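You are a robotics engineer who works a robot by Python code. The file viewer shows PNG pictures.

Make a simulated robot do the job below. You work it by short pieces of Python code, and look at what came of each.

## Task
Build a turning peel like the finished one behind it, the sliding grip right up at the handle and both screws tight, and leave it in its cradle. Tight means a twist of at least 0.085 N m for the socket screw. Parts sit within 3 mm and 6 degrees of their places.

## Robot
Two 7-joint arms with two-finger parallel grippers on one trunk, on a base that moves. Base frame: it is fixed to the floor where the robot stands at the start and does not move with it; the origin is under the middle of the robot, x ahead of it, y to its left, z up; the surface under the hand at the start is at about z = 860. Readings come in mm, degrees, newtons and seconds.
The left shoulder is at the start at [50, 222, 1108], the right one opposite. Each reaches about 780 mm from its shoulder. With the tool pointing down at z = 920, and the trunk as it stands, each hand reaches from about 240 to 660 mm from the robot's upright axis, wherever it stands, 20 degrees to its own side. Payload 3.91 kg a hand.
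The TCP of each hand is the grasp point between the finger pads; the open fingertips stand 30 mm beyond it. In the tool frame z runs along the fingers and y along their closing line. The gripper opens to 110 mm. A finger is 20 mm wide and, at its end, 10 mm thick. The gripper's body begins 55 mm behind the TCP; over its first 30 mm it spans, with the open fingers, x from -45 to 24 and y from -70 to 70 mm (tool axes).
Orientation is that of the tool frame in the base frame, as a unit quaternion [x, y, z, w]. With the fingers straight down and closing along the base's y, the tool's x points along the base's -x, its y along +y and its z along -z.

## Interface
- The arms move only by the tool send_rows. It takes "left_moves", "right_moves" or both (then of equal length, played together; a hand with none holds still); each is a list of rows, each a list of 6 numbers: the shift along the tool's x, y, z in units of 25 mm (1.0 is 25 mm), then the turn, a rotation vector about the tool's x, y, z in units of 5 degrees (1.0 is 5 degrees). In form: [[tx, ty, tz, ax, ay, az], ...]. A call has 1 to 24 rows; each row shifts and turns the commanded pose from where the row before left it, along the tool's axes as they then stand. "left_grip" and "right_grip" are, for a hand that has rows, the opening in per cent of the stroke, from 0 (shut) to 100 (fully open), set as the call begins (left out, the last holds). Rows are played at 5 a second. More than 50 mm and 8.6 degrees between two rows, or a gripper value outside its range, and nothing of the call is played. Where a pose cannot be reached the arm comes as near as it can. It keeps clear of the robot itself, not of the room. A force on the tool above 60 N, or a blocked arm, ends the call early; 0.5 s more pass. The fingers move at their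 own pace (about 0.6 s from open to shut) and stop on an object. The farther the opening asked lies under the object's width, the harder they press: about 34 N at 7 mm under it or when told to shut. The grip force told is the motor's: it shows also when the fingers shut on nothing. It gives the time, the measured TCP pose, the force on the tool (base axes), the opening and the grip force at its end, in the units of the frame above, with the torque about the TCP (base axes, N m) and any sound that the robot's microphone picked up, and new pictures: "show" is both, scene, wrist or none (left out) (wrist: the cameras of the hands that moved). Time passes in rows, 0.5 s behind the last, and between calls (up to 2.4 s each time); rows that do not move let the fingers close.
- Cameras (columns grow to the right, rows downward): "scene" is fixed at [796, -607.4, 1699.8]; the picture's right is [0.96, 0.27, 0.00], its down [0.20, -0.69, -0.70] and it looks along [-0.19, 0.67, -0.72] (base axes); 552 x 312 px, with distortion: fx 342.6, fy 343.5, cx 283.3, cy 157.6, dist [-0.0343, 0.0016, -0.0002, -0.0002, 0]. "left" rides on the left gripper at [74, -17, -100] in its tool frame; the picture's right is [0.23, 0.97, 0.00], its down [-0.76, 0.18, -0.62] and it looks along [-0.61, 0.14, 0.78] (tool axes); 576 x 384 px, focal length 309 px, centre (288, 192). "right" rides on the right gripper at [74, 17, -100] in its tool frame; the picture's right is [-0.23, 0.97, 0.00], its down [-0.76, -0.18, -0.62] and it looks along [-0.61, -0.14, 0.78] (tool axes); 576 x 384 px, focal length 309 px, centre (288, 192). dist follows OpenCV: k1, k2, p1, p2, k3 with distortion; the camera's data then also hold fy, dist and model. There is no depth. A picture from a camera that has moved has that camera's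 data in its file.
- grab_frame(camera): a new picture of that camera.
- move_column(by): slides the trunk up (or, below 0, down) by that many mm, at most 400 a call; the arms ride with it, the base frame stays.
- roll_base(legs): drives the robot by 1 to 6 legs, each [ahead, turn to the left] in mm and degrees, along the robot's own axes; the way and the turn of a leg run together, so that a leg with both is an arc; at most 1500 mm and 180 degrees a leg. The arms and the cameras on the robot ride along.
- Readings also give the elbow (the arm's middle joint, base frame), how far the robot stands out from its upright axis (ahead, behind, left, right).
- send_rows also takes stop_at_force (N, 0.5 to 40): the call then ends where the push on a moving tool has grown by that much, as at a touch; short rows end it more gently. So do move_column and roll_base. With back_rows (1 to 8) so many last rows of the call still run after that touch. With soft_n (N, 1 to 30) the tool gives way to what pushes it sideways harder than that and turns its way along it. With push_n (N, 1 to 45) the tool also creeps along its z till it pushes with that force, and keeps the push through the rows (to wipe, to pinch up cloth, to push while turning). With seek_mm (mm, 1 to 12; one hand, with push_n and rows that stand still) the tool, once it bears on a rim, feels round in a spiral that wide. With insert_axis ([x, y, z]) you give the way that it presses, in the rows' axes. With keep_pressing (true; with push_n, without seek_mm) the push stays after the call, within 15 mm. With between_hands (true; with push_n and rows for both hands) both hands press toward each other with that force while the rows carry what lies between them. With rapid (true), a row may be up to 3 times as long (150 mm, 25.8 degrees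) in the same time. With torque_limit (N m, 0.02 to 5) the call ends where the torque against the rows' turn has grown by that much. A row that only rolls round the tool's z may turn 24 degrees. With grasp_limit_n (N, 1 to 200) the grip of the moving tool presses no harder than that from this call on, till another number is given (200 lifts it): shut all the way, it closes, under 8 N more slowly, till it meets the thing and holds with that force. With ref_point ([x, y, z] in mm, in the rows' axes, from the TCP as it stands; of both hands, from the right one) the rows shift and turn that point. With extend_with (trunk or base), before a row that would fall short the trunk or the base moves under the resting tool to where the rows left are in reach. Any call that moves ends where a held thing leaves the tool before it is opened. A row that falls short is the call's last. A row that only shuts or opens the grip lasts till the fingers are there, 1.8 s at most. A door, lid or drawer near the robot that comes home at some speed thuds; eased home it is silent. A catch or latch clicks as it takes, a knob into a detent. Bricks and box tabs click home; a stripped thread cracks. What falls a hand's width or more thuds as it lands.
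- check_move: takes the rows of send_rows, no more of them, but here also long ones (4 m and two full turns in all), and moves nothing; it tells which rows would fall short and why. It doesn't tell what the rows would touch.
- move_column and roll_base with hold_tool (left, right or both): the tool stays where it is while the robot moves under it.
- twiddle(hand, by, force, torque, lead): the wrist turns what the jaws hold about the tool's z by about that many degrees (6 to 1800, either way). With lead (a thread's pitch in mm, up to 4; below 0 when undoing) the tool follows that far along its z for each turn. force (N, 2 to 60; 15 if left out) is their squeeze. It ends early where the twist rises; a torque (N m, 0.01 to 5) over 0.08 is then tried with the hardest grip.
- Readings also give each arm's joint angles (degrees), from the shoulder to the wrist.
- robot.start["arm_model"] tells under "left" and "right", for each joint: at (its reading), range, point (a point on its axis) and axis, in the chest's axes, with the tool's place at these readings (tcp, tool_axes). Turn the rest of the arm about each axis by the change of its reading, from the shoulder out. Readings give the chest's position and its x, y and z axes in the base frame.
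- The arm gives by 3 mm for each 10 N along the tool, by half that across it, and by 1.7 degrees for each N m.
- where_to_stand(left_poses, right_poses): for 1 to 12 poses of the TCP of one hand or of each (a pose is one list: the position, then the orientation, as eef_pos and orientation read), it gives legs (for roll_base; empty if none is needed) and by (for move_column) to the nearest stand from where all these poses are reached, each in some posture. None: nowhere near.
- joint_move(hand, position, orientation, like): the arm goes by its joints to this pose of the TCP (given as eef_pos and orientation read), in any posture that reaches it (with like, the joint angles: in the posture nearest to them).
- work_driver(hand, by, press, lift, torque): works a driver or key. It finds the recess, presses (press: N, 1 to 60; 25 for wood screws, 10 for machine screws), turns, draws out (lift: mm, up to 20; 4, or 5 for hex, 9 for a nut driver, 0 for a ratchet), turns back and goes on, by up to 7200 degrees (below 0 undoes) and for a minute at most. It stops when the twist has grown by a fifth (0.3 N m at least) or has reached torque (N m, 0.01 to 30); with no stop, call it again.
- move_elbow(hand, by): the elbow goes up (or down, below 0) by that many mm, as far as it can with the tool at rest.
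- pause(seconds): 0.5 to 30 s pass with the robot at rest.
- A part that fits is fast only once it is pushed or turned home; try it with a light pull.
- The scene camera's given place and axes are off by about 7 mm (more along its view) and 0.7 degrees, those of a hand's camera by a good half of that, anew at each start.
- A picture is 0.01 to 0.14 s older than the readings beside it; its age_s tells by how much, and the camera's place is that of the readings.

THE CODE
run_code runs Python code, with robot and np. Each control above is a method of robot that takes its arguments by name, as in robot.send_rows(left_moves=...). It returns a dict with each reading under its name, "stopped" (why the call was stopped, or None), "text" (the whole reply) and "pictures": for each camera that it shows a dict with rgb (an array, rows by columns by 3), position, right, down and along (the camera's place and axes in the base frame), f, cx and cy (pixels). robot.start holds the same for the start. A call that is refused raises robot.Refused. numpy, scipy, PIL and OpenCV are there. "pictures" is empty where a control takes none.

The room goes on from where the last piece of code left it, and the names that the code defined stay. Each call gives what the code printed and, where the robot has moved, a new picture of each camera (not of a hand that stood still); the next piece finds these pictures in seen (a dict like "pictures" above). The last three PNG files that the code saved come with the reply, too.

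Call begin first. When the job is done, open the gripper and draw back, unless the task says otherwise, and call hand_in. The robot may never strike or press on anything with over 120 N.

Request:
begin()

```text
The code runs in /workdir/runs/start0.
time_s: 0.0
left_eef_pos: [346.9, 312.4, 1205.0]
left_orientation: [0.0, 1.0, 0.0, -0.001]
left_force: [-0.4, -0.2, 0.0]
left_ft_torque: [0.05, -0.01, 0.02]
left_grip_width: 110.0
left_grip_force: 0.2
left_joint angles: [-6.7, 134.6, 32.2, 95.8, 137.5, -101.9, 27.0]
left_elbow: [93.4, 422.2, 1322.0]
right_eef_pos: [392.8, -92.7, 1152.4]
right_orientation: [0.0, 1.0, 0.001, 0.001]
right_force: [-0.6, -0.3, -0.6]
right_ft_torque: [-0.04, 0.01, 0.01]
right_grip_width: 109.8
right_grip_force: 0.1
right_joint angles: [111.0, 26.2, -72.0, 92.4, -67.9, 115.2, -105.7]
right_elbow: [305.2, -338.7, 1212.4]
trunk travel left (down, up): [-350.0, 132.0]
robot x, y, heading: [0.7, 0.5, -0.1]
stands out: [437.0, 293.0, 501.0, 404.0]
chest position: [0.6, -0.3, 1107.5]
chest axes: [[1.0, 0.0, 0.0], [0.0, 1.0, 0.0], [0.0, 0.0, 1.0]]
at 0 s; pictures: scene, right, left
```

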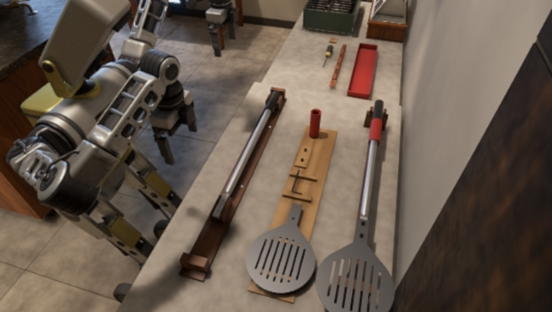

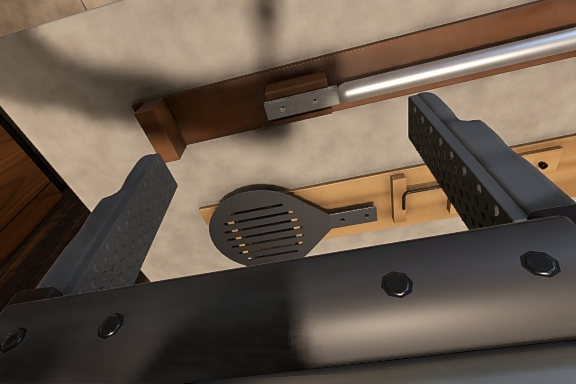

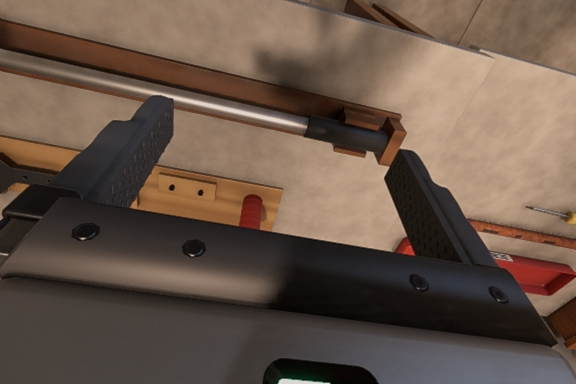

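```python
from PIL import Image
import os
print(os.getcwd(), os.listdir('.'))
s=robot.start
for k,v in s.items():
    if k not in('pictures','text'): print(k,v)
for k,p in s['pictures'].items():
    print(k,{a:b for a,b in p.items() if a!='rgb'})
im=Image.fromarray(s['pictures']['scene']['rgb'])
im.crop((160,0,420,312)).resize((1040,1248),Image.LANCZOS).save('a.png')
```

```text
/workdir/runs/start0 ['now.json', '.link', '.new', '.mark', '.shown', 'printed.txt', 'pics']
stopped None
time_s 0.0
left_eef_pos [346.9, 312.4, 1205.0]
left_orientation [0.0, 1.0, 0.0, -0.001]
left_force [-0.4, -0.2, 0.0]
left_ft_torque [0.05, -0.01, 0.02]
left_grip_width 110.0
left_grip_force 0.2
left_joint angles [-6.7, 134.6, 32.2, 95.8, 137.5, -101.9, 27.0]
left_elbow [93.4, 422.2, 1322.0]
right_eef_pos [392.8, -92.7, 1152.4]
right_orientation [0.0, 1.0, 0.001, 0.001]
right_force [-0.6, -0.3, -0.6]
right_ft_torque [-0.04, 0.01, 0.01]
right_grip_width 109.8
right_grip_force 0.1
right_joint angles [111.0, 26.2, -72.0, 92.4, -67.9, 115.2, -105.7]
right_elbow [305.2, -338.7, 1212.4]
trunk travel left (down, up) [-350.0, 132.0]
robot x, y, heading [0.7, 0.5, -0.1]
stands out [437.0, 293.0, 501.0, 404.0]
chest position [0.6, -0.3, 1107.5]
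chest axes [[1.0, 0.0, 0.0], [0.0, 1.0, 0.0], [0.0, 0.0, 1.0]]
arm_model {'left': {'at': [-6.74, 134.58, 32.17, 95.76, 137.51, -101.88, 26.97], 'range': [[-66.0, 170.0], [-23.0, 147.0], [-147.0, 147.0], [2.0, 144.0], [-164.0, 164.0], [-115.0, 115.0], [-172.0, 172.0]], 'point': [[50.0, 157.8, 0.0], [50.0, 222.2, 0.0], [57.4, 285.8, 62.2], [92.2, 426.8, 213.0], [176.0, 399.3, 246.4], [346.9, 312.5, 286.7], [346.9, 312.5, 231.7]], 'axis': [[0.0, -1.0, 0.0], [0.9931, 0.0, -0.1173], [-0.0823, -0.7123, -0.697], [0.458, 0.5941, -0.6613], [-0.8724, 0.4433, -0.206], [-0.4531, -0.8915, 0.0004], [0.0001, 0.0004, 1.0]], 'slides': [False, False, False, False, False, False, False], 'tcp': [346.8, 312.4, 96.7], 'tool_axes': [[-1.0, -0.0005, 0.0001], [-0.0005, 1.0, -0.0004], [-0.0001, -0.0004, -1.0]]}, 'right': {'at': [111.04, 26.17, -71.96, 92.4, -67.89, 115.16, -105.65], 'range': [[-66.0, 170.0], [-23.0, 147.0], [-147.0, 147.0], [2.0, 144.0], [-164.0, 164.0], [-115.0, 115.0], [-172.0, 172.0]], 'point': [[50.0, -157.8, 0.0], [50.0, -222.2, 0.0], [124.8, -261.6, 28.8], [304.9, -336.4, 104.7], [344.4, -264.3, 150.7], [392.4, -93.7, 234.1], [392.4, -93.6, 179.1]], 'axis': [[0.0, -1.0, 0.0], [0.3591, 0.0, -0.9333], [0.8376, -0.4411, 0.3222], [-0.4689, -0.2779, 0.8384], [0.2449, 0.8711, 0.4257], [-0.9627, 0.2705, 0.0003], [-0.0001, 0.0006, -1.0]], 'slides': [False, False, False, False, False, False, False], 'tcp': [392.4, -93.5, 44.1], 'tool_axes': [[-1.0, 0.0007, 0.0001], [0.0007, 1.0, 0.0006], [-0.0001, 0.0006, -1.0]]}}
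scene {'position': array([ 796. , -607.4, 1699.8]), 'right': array([0.9621, 0.2726, 0.    ]), 'down': array([ 0.1957, -0.6906, -0.6962]), 'along': array([-0.1898,  0.6699, -0.7178]), 'f': 342.6, 'cx': 283.3, 'cy': 157.6, 'fy': 343.5, 'dist': array([-0.0343,  0.0016, -0.0002, -0.0002,  0.    ]), 'model': 'radial', 'age_s': 0.03}
right {'position': array([ 318.6,  -76.7, 1253.6]), 'right': array([0.2282, 0.9736, 0.001 ]), 'down': array([ 0.7605, -0.1789,  0.6241]), 'along': array([ 0.6078, -0.1417, -0.7813]), 'f': 308.8, 'cx': 288.0, 'cy': 192.0, 'age_s': 0.017}
left {'position': array([ 272.5,  296. , 1304.8]), 'right': array([-2.277e-01,  9.737e-01, -3.000e-04]), 'down': array([0.7614, 0.1782, 0.6233]), 'along': array([ 0.607 ,  0.1418, -0.782 ]), 'f': 308.8, 'cx': 288.0, 'cy': 192.0, 'age_s': 0.038}
at 0 s; pictures: a.png
```

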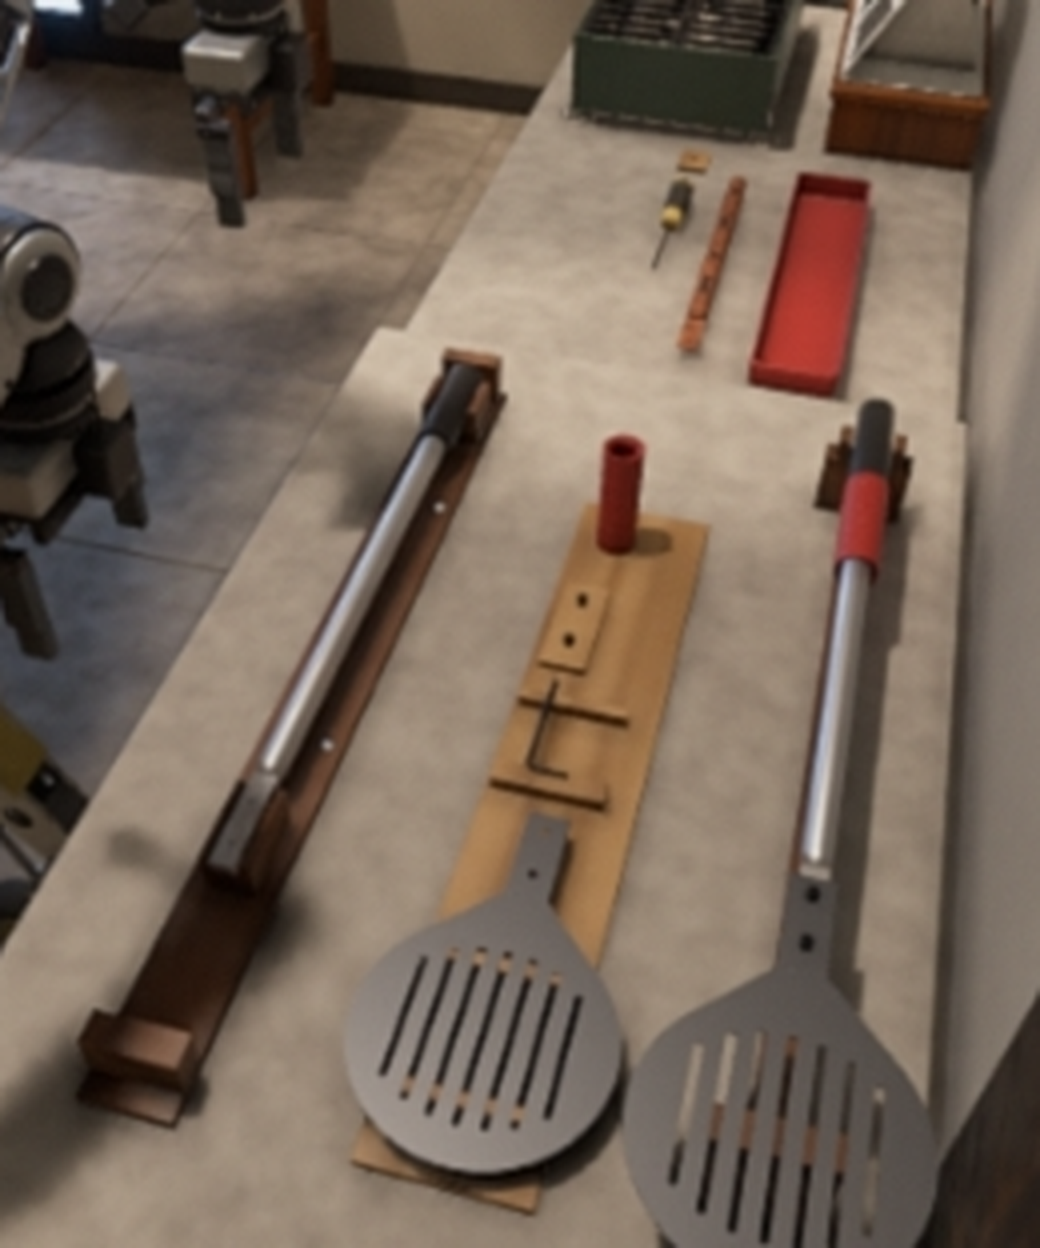

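```python
import cv2, math, pickle
from scipy.spatial.transform import Rotation as Rot
from PIL import Image, ImageDraw
np.set_printoptions(precision=2,suppress=True,linewidth=160)
last=dict(robot.start)
def ray(p,u,v):
    x=(u-p['cx'])/p['f']; y=(v-p['cy'])/p.get('fy',p['f'])
    if 'dist' in p:
        K=np.array([[p['f'],0,p['cx']],[0,p['fy'],p['cy']],[0,0,1]])
        x,y=cv2.undistortPoints(np.array([[[u,v]]],float),K,np.array(p['dist'],float))[0,0]
    d=np.array(p['along'])+x*np.array(p['right'])+y*np.array(p['down'])
    return np.array(p['position'],float),d/np.linalg.norm(d)
def onz(p,u,v,z):
    o,d=ray(p,u,v); return o+d*(z-o[2])/d[2]
def proj(p,P):
    q=np.array(P,float)-np.array(p['position']); z=q@np.array(p['along']); x=q@np.array(p['right'])/z; y=q@np.array(p['down'])/z
    if 'dist' in p:
        k1,k2,p1,p2,k3=p['dist']; r2=x*x+y*y; f=1+k1*r2+k2*r2*r2
        x,y=x*f+2*p1*x*y+p2*(r2+2*x*x), y*f+p1*(r2+2*y*y)+2*p2*x*y
    return np.array([p['cx']+p['f']*x,p['cy']+p.get('fy',p['f'])*y])
def tri(obs):
    A=np.zeros((3,3));b=np.zeros(3)
    for p,u,v in obs:
        o,d=ray(p,u,v); M=np.eye(3)-np.outer(d,d); A+=M;b+=M@o
    P=np.linalg.solve(A,b)
    return P,[ (proj(p,P)-[u,v]).round(1).tolist() for p,u,v in obs]
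def crop(p,box,name,s=4,grid=20,pts=None,gain=1.0):
    a=p['rgb'] if isinstance(p,dict) else p
    if gain!=1.0: a=(255*(a/255.)**(1/gain)).astype(np.uint8)
    x0,y0,x1,y1=box
    im=Image.fromarray(a).crop(box).resize(((x1-x0)*s,(y1-y0)*s),Image.BICUBIC)
    d=ImageDraw.Draw(im)
    if grid:
        for x in range((x0//grid+1)*grid,x1,grid):
            X=(x-x0+.5)*s; d.line([X,0,X,8],fill=(0,255,0)); d.text((X+2,8),str(x),fill=(0,255,0))
        for y in range((y0//grid+1)*grid,y1,grid):
            Y=(y-y0+.5)*s; d.line([0,Y,8,Y],fill=(0,255,0)); d.text((10,Y-5),str(y),fill=(0,255,0))
        for x in range((x0//grid+1)*grid,x1,grid):
            for y in range((y0//grid+1)*grid,y1,grid):
                X=(x-x0+.5)*s;Y=(y-y0+.5)*s; d.ellipse([X-1,Y-1,X+1,Y+1],fill=(0,255,0))
    if pts is not None:
        for u,v in pts:
            X=(u-x0+.5)*s;Y=(v-y0+.5)*s; d.line([X-5,Y,X+5,Y],fill=(0,255,255)); d.line([X,Y-5,X,Y+5],fill=(0,255,255))
    im.save(name); return im
S0=robot.start['pictures']
def sc(x,y): return (160+x/4-.5, y/4-.5)
print('tang hole',tri([(S0['scene'],*sc(228,848)),(S0['right'],283,108)]))
print('blade hole',tri([(S0['scene'],*sc(532,874)),(S0['right'],342,218)]))
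print('screw1',tri([(S0['scene'],*sc(569,638)),(S0['right'],543,165),(S0['left'],172,187)]))
print('screw2',tri([(S0['scene'],*sc(582,600)),(S0['left'],201,192)]))
print('grip top',tri([(S0['scene'],*sc(624,445))]+[(S0['left'],250,235)]))
print('handle joint',tri([(S0['scene'],*sc(432,437)),(S0['left'],307,127)]))
for n,(x,y,z) in dict(cr1=(80,1098,860),cr2=(175,1125,860),cr3=(505,398,860),b1=(352,1162,860),b2=(535,1212,860),b3=(708,525,860),b4=(587,508,860),grip=(615,545,866),fin_h=(875,405,910),fin_s=(806,943,910),fin_s2=(812,893,910),edge=(0,960,860),edge2=(378,330,860),wall=(962,425,860),wall2=(935,1100,860)).items():
    print(n,onz(S0['scene'],*sc(x,y),z))
```

```text
tang hole (array([ 463.29, -117.73,  904.53]), [[0.5, -0.3], [-1.1, -0.7]])
blade hole (array([671.85, -71.04, 890.78]), [[0.3, -0.4], [-0.8, -0.4]])
screw1 (array([631.22, 186.2 , 888.96]), [[-1.2, -6.1], [-24.3, 1.0], [5.6, 1.7]])
screw2 (array([639.96, 222.18, 874.52]), [[0.4, -0.3], [-0.4, -0.9]])
grip top (array([644.52, 322.2 , 961.46]), [[-1.0, 1.1], [1.4, 2.8]])
handle joint (array([460.24, 366.5 , 904.37]), [[0.5, -0.4], [-0.6, -1.5]])
cr1 [ 429.87 -298.89  860.  ]
cr2 [ 496.67 -298.35  860.  ]
cr3 [492.67 500.01 860.  ]
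b1 [ 613.18 -289.78  860.  ]
b2 [ 730.9  -288.62  860.  ]
b3 [725.67 362.78 860.  ]
b4 [612.52 355.51 860.  ]
grip [649.78 305.87 866.  ]
fin_h [855.45 521.12 910.  ]
fin_s [862.41 -88.62 910.  ]
fin_s2 [861.57 -48.5  910.  ]
edge [ 328.41 -223.01  860.  ]
edge2 [326.68 581.38 860.  ]
wall [946.71 583.19 860.  ]
wall2 [ 961.54 -149.87  860.  ]
at 0 s; pictures: none, as the robot has not moved
```

```python
def upd(r):
    global last
    for k,v in r.items():
        if k!='pictures': last[k]=v
    return r
def pose(h): return np.array(last[h+'_eef_pos'],float), Rot.from_quat(last[h+'_orientation'])
DOWN=Rot.from_quat([0,1,0,0])
def ori(yaw=0,pitch=0,roll=0):
    # yaw about base z; pitch>0: fingers swing toward +x (before yaw); roll>0: about x
    return Rot.from_euler('z',yaw,degrees=True)*Rot.from_euler('y',-pitch,degrees=True)*Rot.from_euler('x',roll,degrees=True)*DOWN
def mkrows(p0,R0,p1,R1,step=30,astep=7,n=None):
    rv=(R0.inv()*R1).as_rotvec()
    if n is None: n=max(1,int(math.ceil(max(np.linalg.norm(p1-p0)/step,np.degrees(np.linalg.norm(rv))/astep))))
    rows=[];R=R0
    for i in range(n):
        t=R.inv().apply((p1-p0)/n)/25; a=np.degrees(rv/n)/5
        rows.append([*map(float,t),*map(float,a)]); R=R*Rot.from_rotvec(rv/n)
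    return rows
def st(h,r=None):
    p,R=pose(h)
    print(f"t={last['time_s']} {h} p={p} z={R.apply([0,0,1]).round(3).tolist()} y={R.apply([0,1,0]).round(3).tolist()} F={last[h+'_force']} T={last[h+'_ft_torque']} w={last[h+'_grip_width']} gf={last[h+'_grip_force']} stop={last.get('stopped')}")
def extra(r):
    for k in r:
        if k not in robot.start: print('  ',k,r[k])
def go(h,p=None,R=None,grip=None,step=30,astep=7,show=None,quiet=False,still=0,**kw):
    p0,R0=pose(h)
    p1=p0 if p is None else np.array(p,float); R1=R0 if R is None else R
    rows=mkrows(p0,R0,p1,R1,step,astep)+[[0]*6]*still
    for i in range(0,len(rows),24):
        a={h+'_moves':rows[i:i+24]}
        if grip is not None: a[h+'_grip']=grip
        if show and i+24>=len(rows): a['show']=show
        r=upd(robot.send_rows(**a,**kw))
        if r['stopped']: break
    if not quiet or r['stopped']: st(h); extra(r)
    return r
def chk(h,p,R):
    p0,R0=pose(h)
    rows=mkrows(p0,R0,np.array(p,float),R,n=10)
    r=robot.check_move(**{h+'_moves':rows}); print(r['text'])
def pic(c): 
    r=robot.grab_frame(camera=c)
    return r['pictures'][c] if 'pictures' in r else r
chk('right',[480,-130,1030],ori())
chk('left',[480,380,1050],ori())
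```

```text
every row is in reach
every row is in reach
at 0 s; pictures: scene
```

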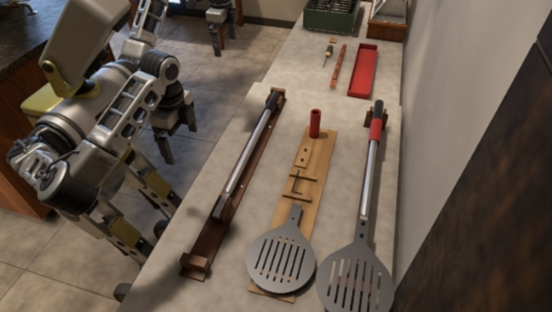

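```python
go('right',[480,-130,1020],ori())
go('left',[480,400,1030],ori())
A={'r1':pic('right'),'l1':pic('left')}
print(A['r1'].keys())
crop(A['r1'],(130,0,450,240),'a.png',s=4)
crop(A['l1'],(130,0,450,240),'b.png',s=4)
```

```text
t=1.7 right p=[ 477.5 -132.4 1022.1] z=[0.0, 0.004, -1.0] y=[0.0, 1.0, 0.004] F=[-0.5, -0.7, -0.6] T=[0.01, 0.0, 0.0] w=109.8 gf=0.1 stop=None
   right joints allow a turn about the tool's z of [310.0, -50.0]
t=3.8 left p=[ 480.6  398.5 1032.3] z=[-0.002, -0.002, -1.0] y=[-0.0, 1.0, -0.002] F=[-0.5, 0.7, 0.8] T=[-0.04, 0.02, -0.01] w=110.0 gf=0.1 stop=None
   left joints allow a turn about the tool's z of [190.0, -170.0]
dict_keys(['position', 'right', 'down', 'along', 'f', 'cx', 'cy', 'age_s', 'rgb'])
at 4 s; pictures: scene, right, left, a.png, b.png
```

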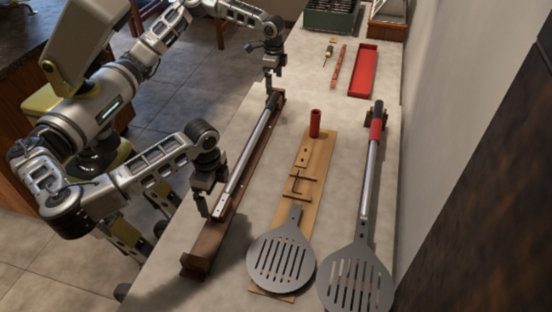

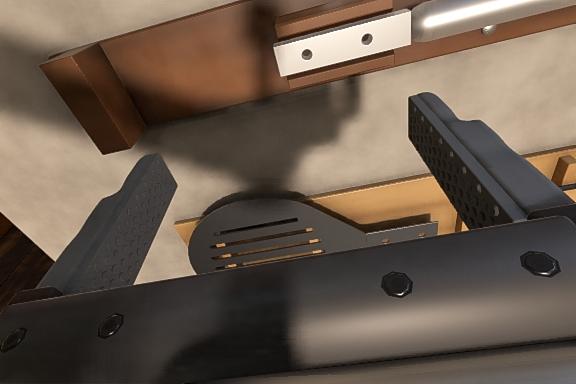

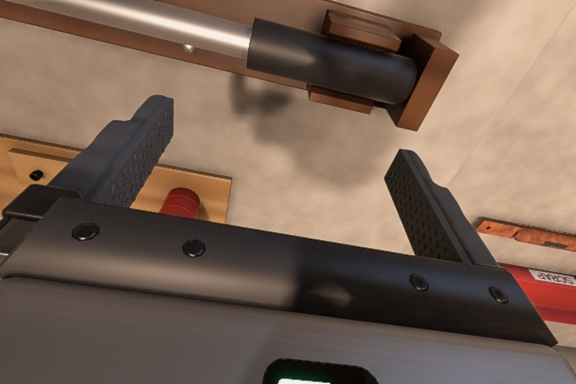

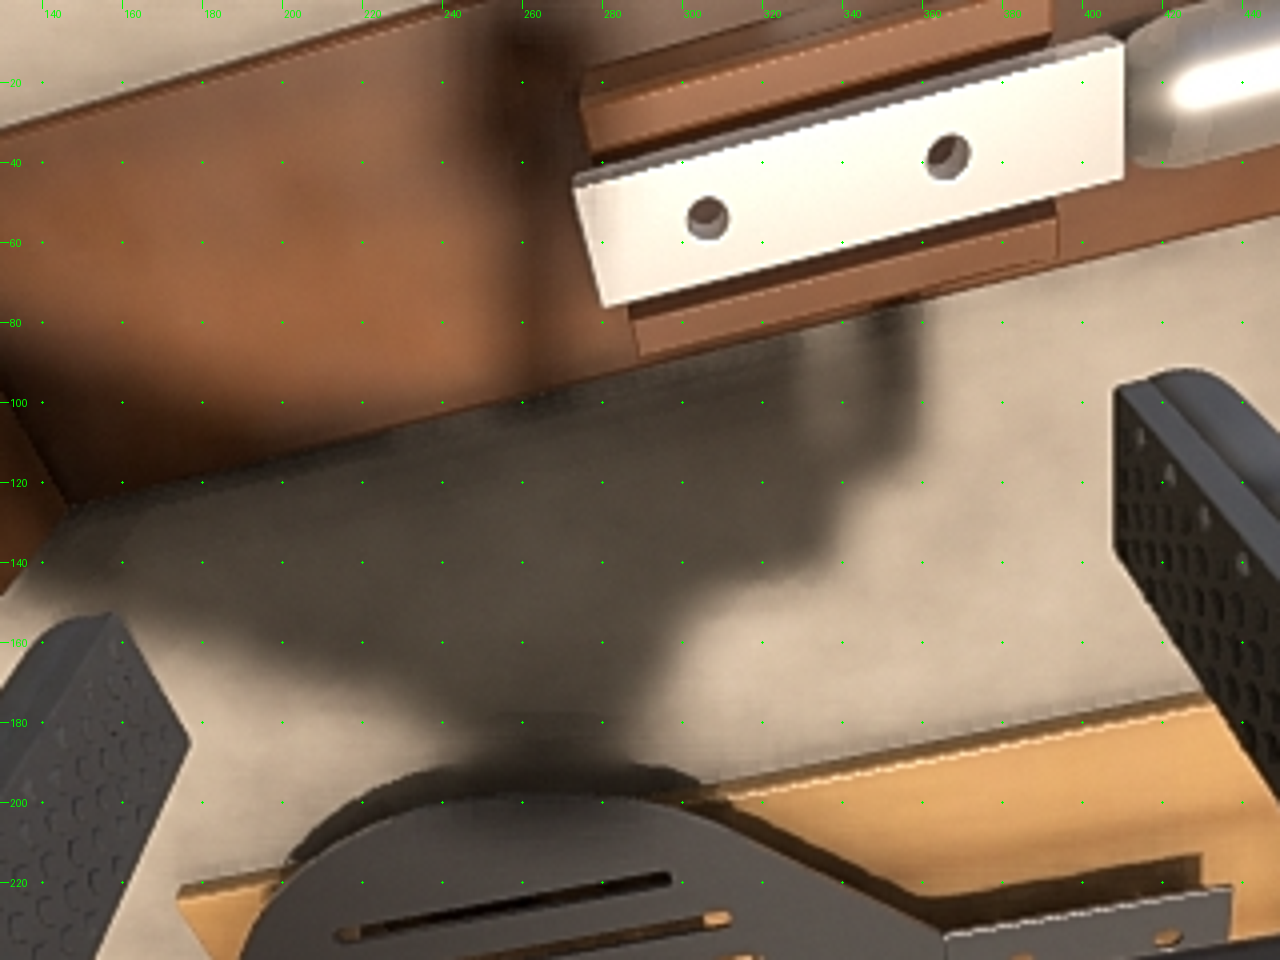

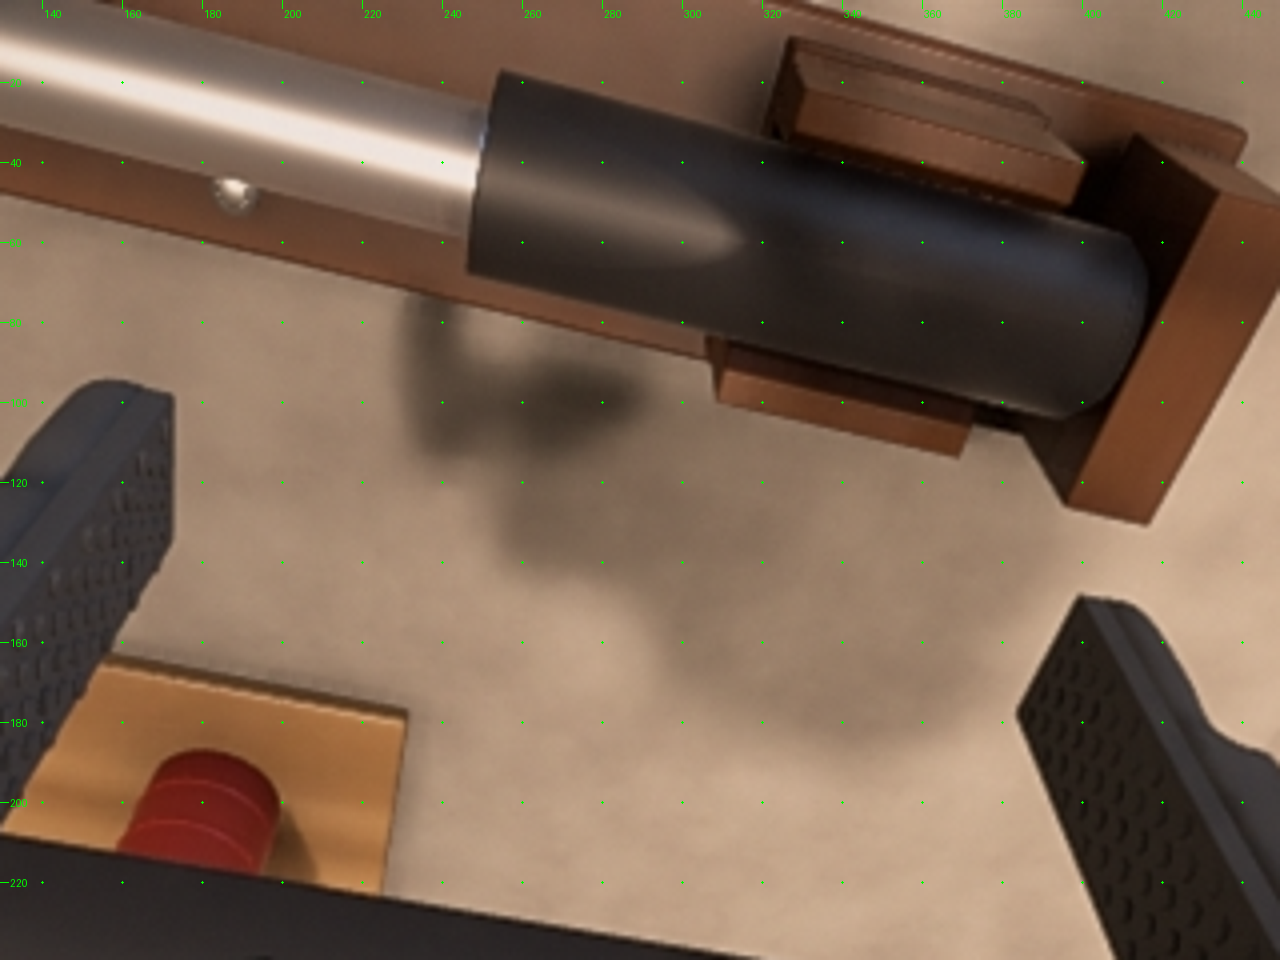

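```python
r=upd(robot.pause(seconds=0.5)); st('right'); st('left'); print(r['text'])
chk('right',[620,-60,1040],ori(0,15))
chk('left',[620,220,1060],ori(0,15))
print(robot.where_to_stand(right_poses=[[680,-90,900,0,1,0,0],[680,70,900,0,1,0,0]],left_poses=[[650,310,920,0,1,0,0],[640,200,900,0,1,0,0]]))
```

```text
t=4.3 right p=[ 477.5 -132.3 1022.6] z=[0.002, 0.002, -1.0] y=[-0.0, 1.0, 0.002] F=[0.0, 0.3, 0.1] T=[-0.01, -0.04, 0.0] w=109.8 gf=0.0 stop=None
t=4.3 left p=[ 480.3  398.6 1032.2] z=[-0.002, 0.0, -1.0] y=[0.0, 1.0, 0.0] F=[0.5, 0.3, -1.1] T=[0.0, -0.04, -0.06] w=110.0 gf=0.0 stop=None
time_s: 4.3
left_eef_pos: [480.3, 398.6, 1032.2]
left_orientation: [0.0, 1.0, 0.0, -0.001]
left_force: [0.5, 0.3, -1.1]
left_mean force: [-0.31, 0.23, -0.5]
left_ft_torque: [0.0, -0.04, -0.06]
left_grip_width: 110.0
left_grip_force: 0.0
left_joint angles: [-39.1, 133.1, 28.5, 78.5, 125.8, -80.0, 10.1]
left_elbow: [195.6, 433.2, 1261.5]
right_eef_pos: [477.5, -132.3, 1022.6]
right_orientation: [0.0, 1.0, 0.001, 0.001]
right_force: [0.0, 0.3, 0.1]
right_mean force: [-0.44, -0.25, 0.02]
right_ft_torque: [-0.01, -0.04, 0.0]
right_grip_width: 109.8
right_grip_force: 0.0
right_joint angles: [104.1, 31.5, -90.7, 87.9, -78.2, 97.0, -122.9]
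right_elbow: [307.5, -360.8, 1172.2]
trunk travel left (down, up): [-350.0, 132.0]
robot x, y, heading: [0.7, 0.5, -0.1]
stands out: [525.0, 293.0, 503.0, 422.0]
chest position: [0.6, -0.3, 1107.7]
chest axes: [[1.0, 0.0, 0.0], [0.0, 1.0, 0.0], [0.0, 0.0, 1.0]]
every row is in reach
left hand would fall short: row 9, 10 (row 9: joint 1, 2 at its end (1 is at the shoulder); short by 18.0 mm and 1.0 degrees; another posture of the arm reaches the last pose; with extend_with the robot looks for a place from which the rows are in reach)
{'stopped': None, 'text': 'legs: [[0.0, 45.0], [212.1, 0.0], [0.0, -45.0]]\nby: 0.0', 'legs': [[0.0, 45.0], [212.1, 0.0], [0.0, -45.0]], 'by': 0.0, 'pictures': {}}
at 4 s; pictures: scene
```

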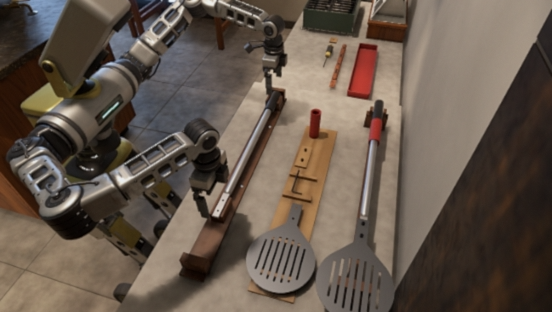

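```python
go('right',[620,-60,1040],ori(0,15))
A['r2']=pic('right')
go('right',[620,110,1030],ori(0,15))
A['r3']=pic('right')
crop(A['r2'],(0,0,576,260),'a.png',s=3)
crop(A['r3'],(130,0,450,240),'b.png',s=4)
```

```text
t=5.9 right p=[ 621.1  -61.7 1037.2] z=[0.256, -0.001, -0.967] y=[0.004, 1.0, 0.001] F=[-0.3, -0.4, 0.4] T=[-0.01, -0.02, 0.0] w=109.8 gf=0.0 stop=None
   right joints allow a turn about the tool's z of [310.0, -30.0]
t=7.3 right p=[ 619.1   28.  1030. ] z=[0.254, -0.007, -0.967] y=[-0.003, 1.0, -0.008] F=[-0.7, -0.2, 0.5] T=[-0.03, -0.03, 0.01] w=109.8 gf=0.1 stop=None
   right hand out of reach, approached as far as the arm can row 4 (row 4: joint 2 at its end (1 is at the shoulder); short by 27.0 mm and 0.0 degrees)
   right joints allow a turn about the tool's z of [320.0, -20.0]
at 7 s; pictures: scene, right, a.png, b.png
```

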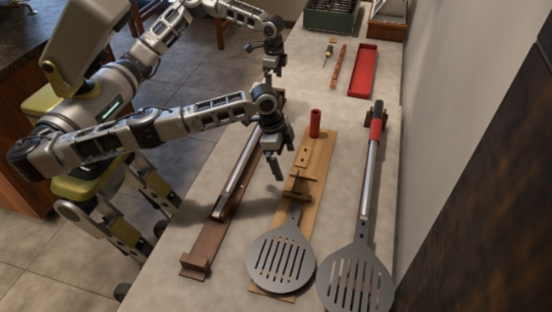

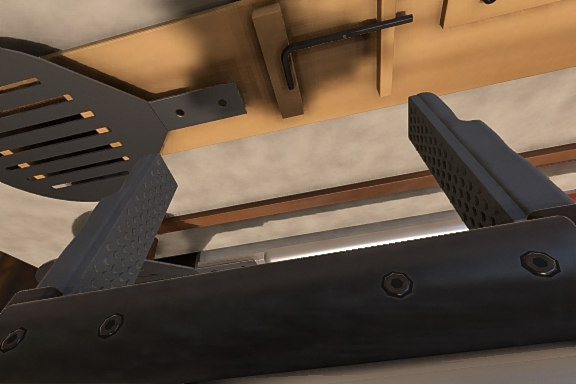

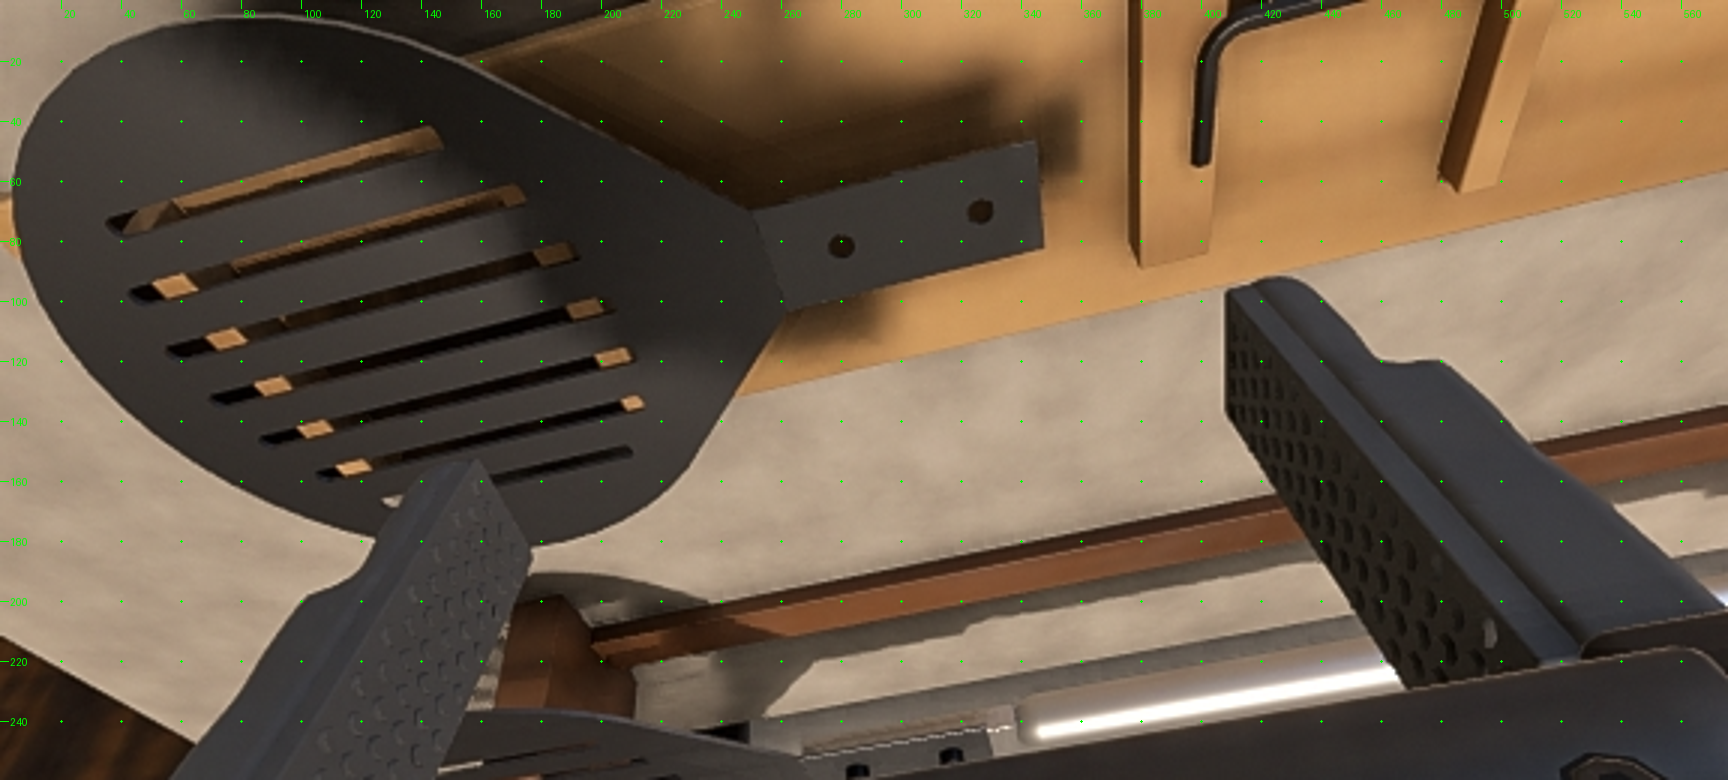

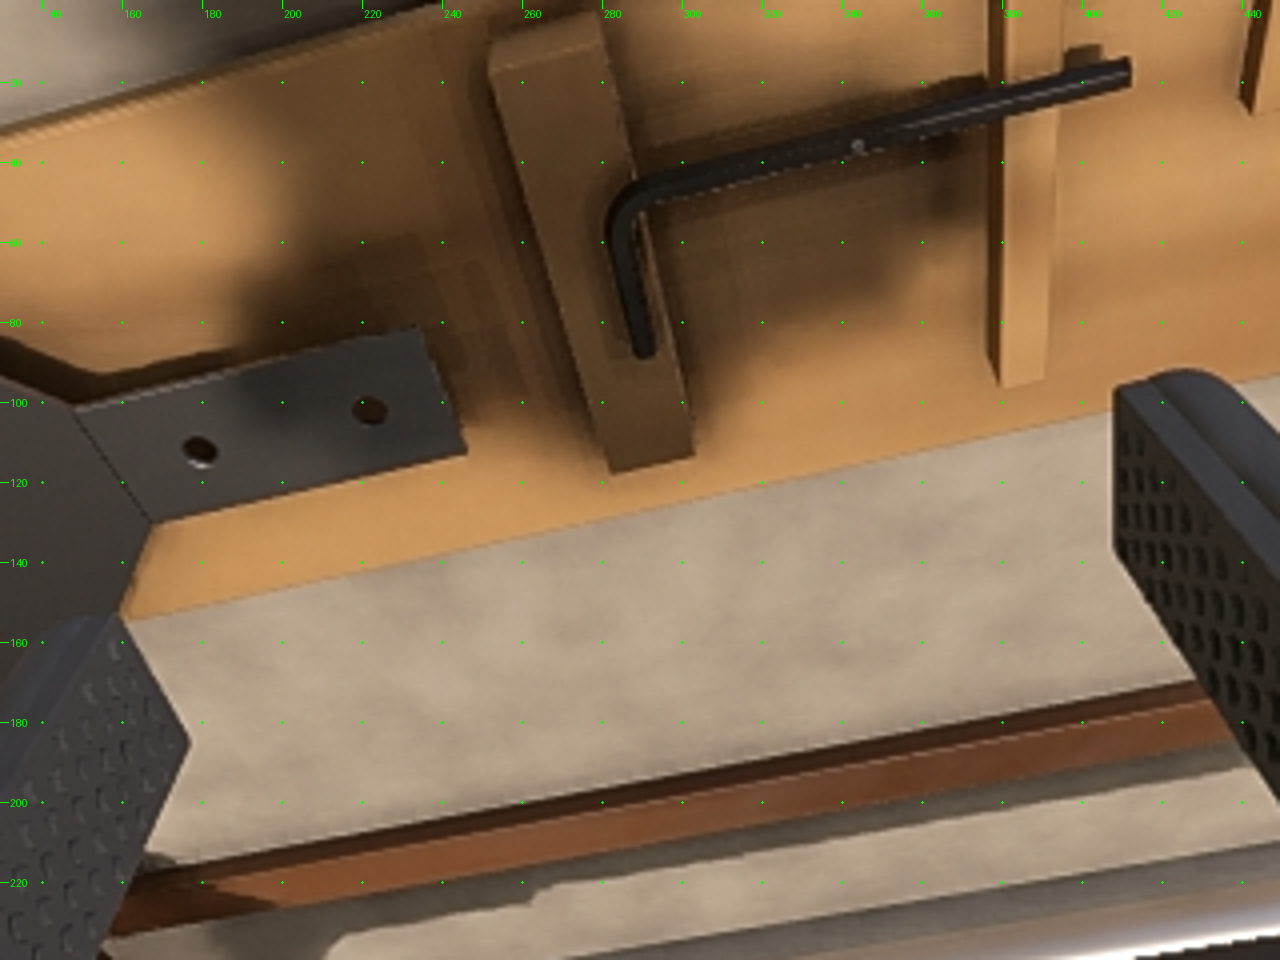

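```python
chk('right',[700,-70,1040],ori(0,35))
r=go('right',[700,-70,1040],ori(0,35))
A['r4']=pic('right')
chk('left',[580,260,1030],ori(0,10))
go('left',[580,260,1030],ori(0,10))
A['l2']=pic('left')
crop(A['r4'],(130,0,450,240),'a.png',s=4)
crop(A['l2'],(100,0,420,240),'b.png',s=4)
```

```text
every row is in reach
t=8.8 right p=[ 702.8  -71.2 1042.4] z=[0.572, 0.004, -0.82] y=[-0.001, 1.0, 0.004] F=[0.2, 0.8, 0.5] T=[-0.03, -0.02, 0.02] w=109.8 gf=0.0 stop=None
   right joints allow a turn about the tool's z of [310.0, -30.0]
every row is in reach
t=10.5 left p=[ 578.6  261.3 1029.2] z=[0.175, 0.002, -0.985] y=[-0.004, 1.0, 0.002] F=[0.2, 0.1, -0.6] T=[0.0, 0.03, 0.02] w=110.0 gf=0.0 stop=None
   left joints allow a turn about the tool's z of [200.0, -140.0]
at 10 s; pictures: scene, right, left, a.png, b.png
```

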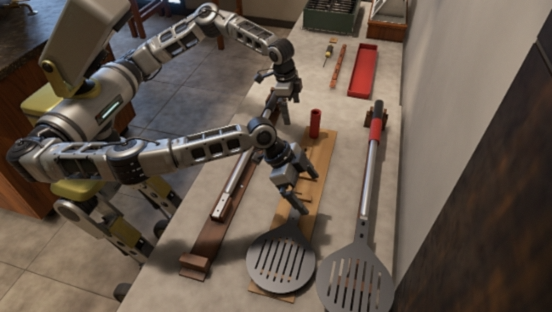

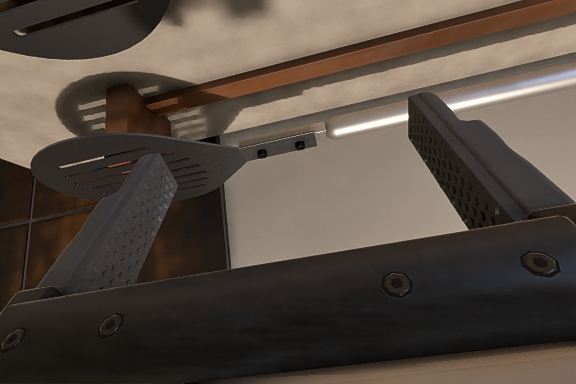

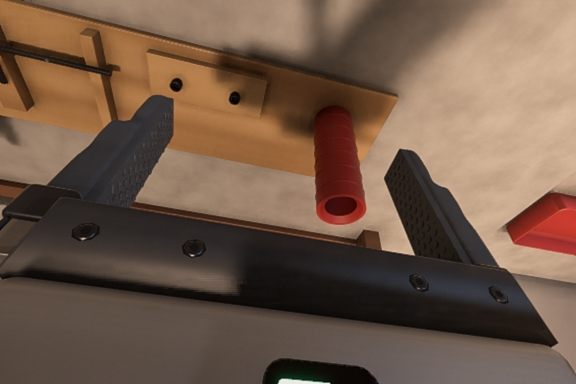

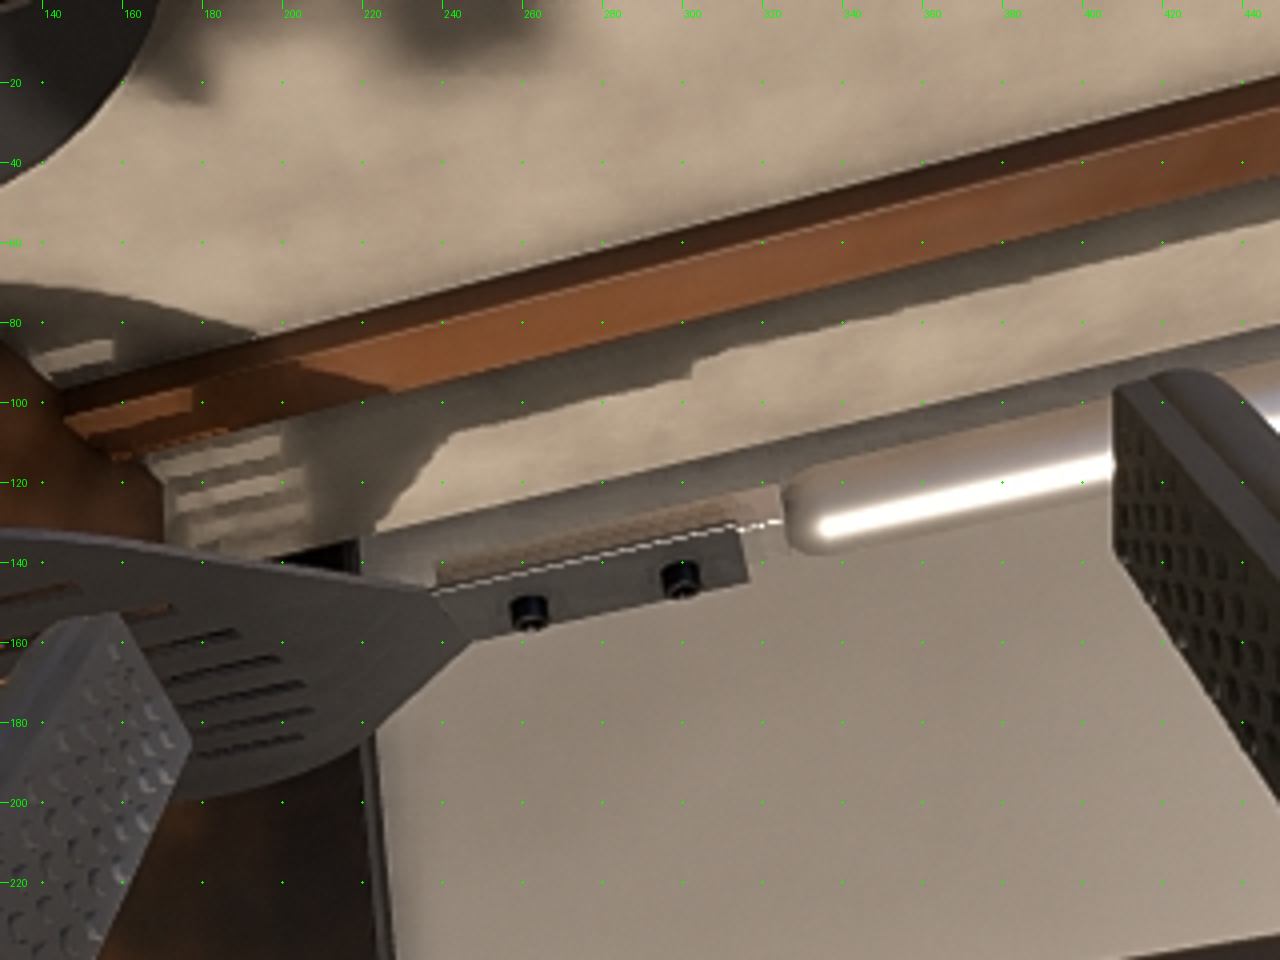

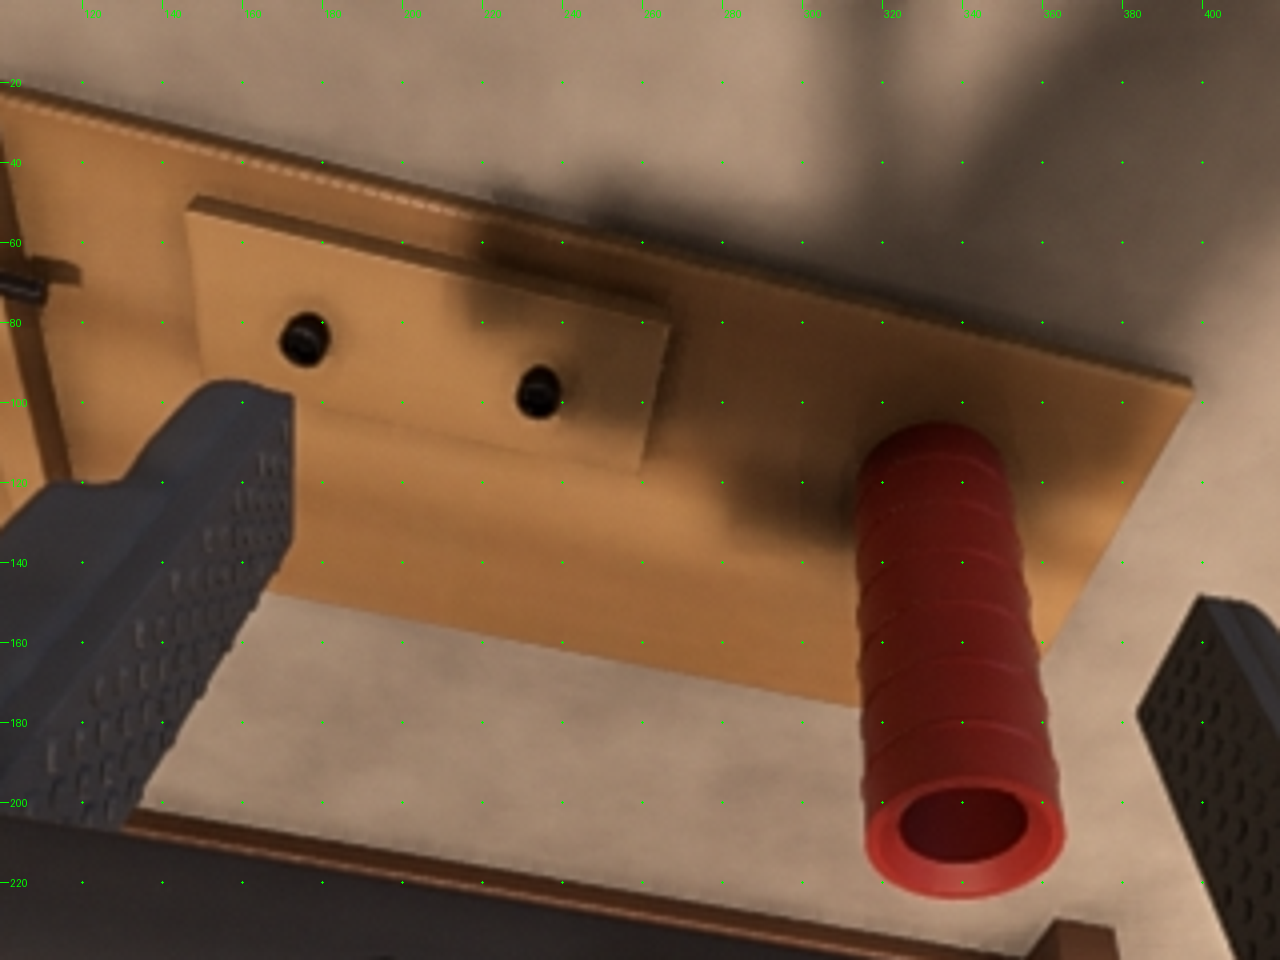

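```python
crop(S0['scene'],(40,140,240,312),'a.png',s=6,gain=1.6)
crop(S0['left'],(300,0,576,140),'b.png',s=4,gain=1.4)
for uv,z in [((120,293),50),((160,228),50),((128,262),250),((172,210),250),((175,200),500)]:
    print(uv,z,onz(S0['scene'],*uv,z))
AM=robot.start['arm_model']
def chest():
    return np.array(last['chest position']),np.array(last['chest axes']).T
def fk(h,q,all=False):
    m=AM[h]; R=np.eye(3); t=np.zeros(3); pts=[]; axs=[]
    for i in range(7):
        a=np.array(m['axis'][i]); a=a/np.linalg.norm(a); p=np.array(m['point'][i])
        pts.append(R@p+t); axs.append(R@a)
        Ri=Rot.from_rotvec(a*np.radians(q[i]-m['at'][i])).as_matrix()
        t=R@(p-Ri@p)+t; R=R@Ri
    P=R@np.array(m['tcp'])+t; Rt=R@np.array(m['tool_axes']).T
    return (P,Rt,np.array(pts),np.array(axs)) if all else (P,Rt)
c,C=chest()
for h in('left','right'):
    P,Rt=fk(h,last[h+'_joint angles']); print(C@P+c,last[h+'_eef_pos'],Rt[:,2],last[h+'_joint angles'])
```

```text
(120, 293) 50 [-158.56 -172.84   50.  ]
(160, 228) 50 [-157.29  213.97   50.  ]
(128, 262) 250 [-91.44 -89.23 250.  ]
(172, 210) 250 [-36.99 228.08 250.  ]
(175, 200) 500 [ 93.45 135.39 500.  ]
[ 579.16  261.23 1027.98] [578.6, 261.3, 1029.2] [ 0.17  0.   -0.98] [-59.6, 147.2, 55.2, 67.5, 115.2, -76.2, 26.5]
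[ 702.67  -71.11 1041.42] [702.3, -71.0, 1042.2] [ 0.57  0.   -0.82] [102.5, 1.2, -100.8, 34.2, -94.0, 65.2, -143.9]
at 10 s; pictures: a.png, b.png
```

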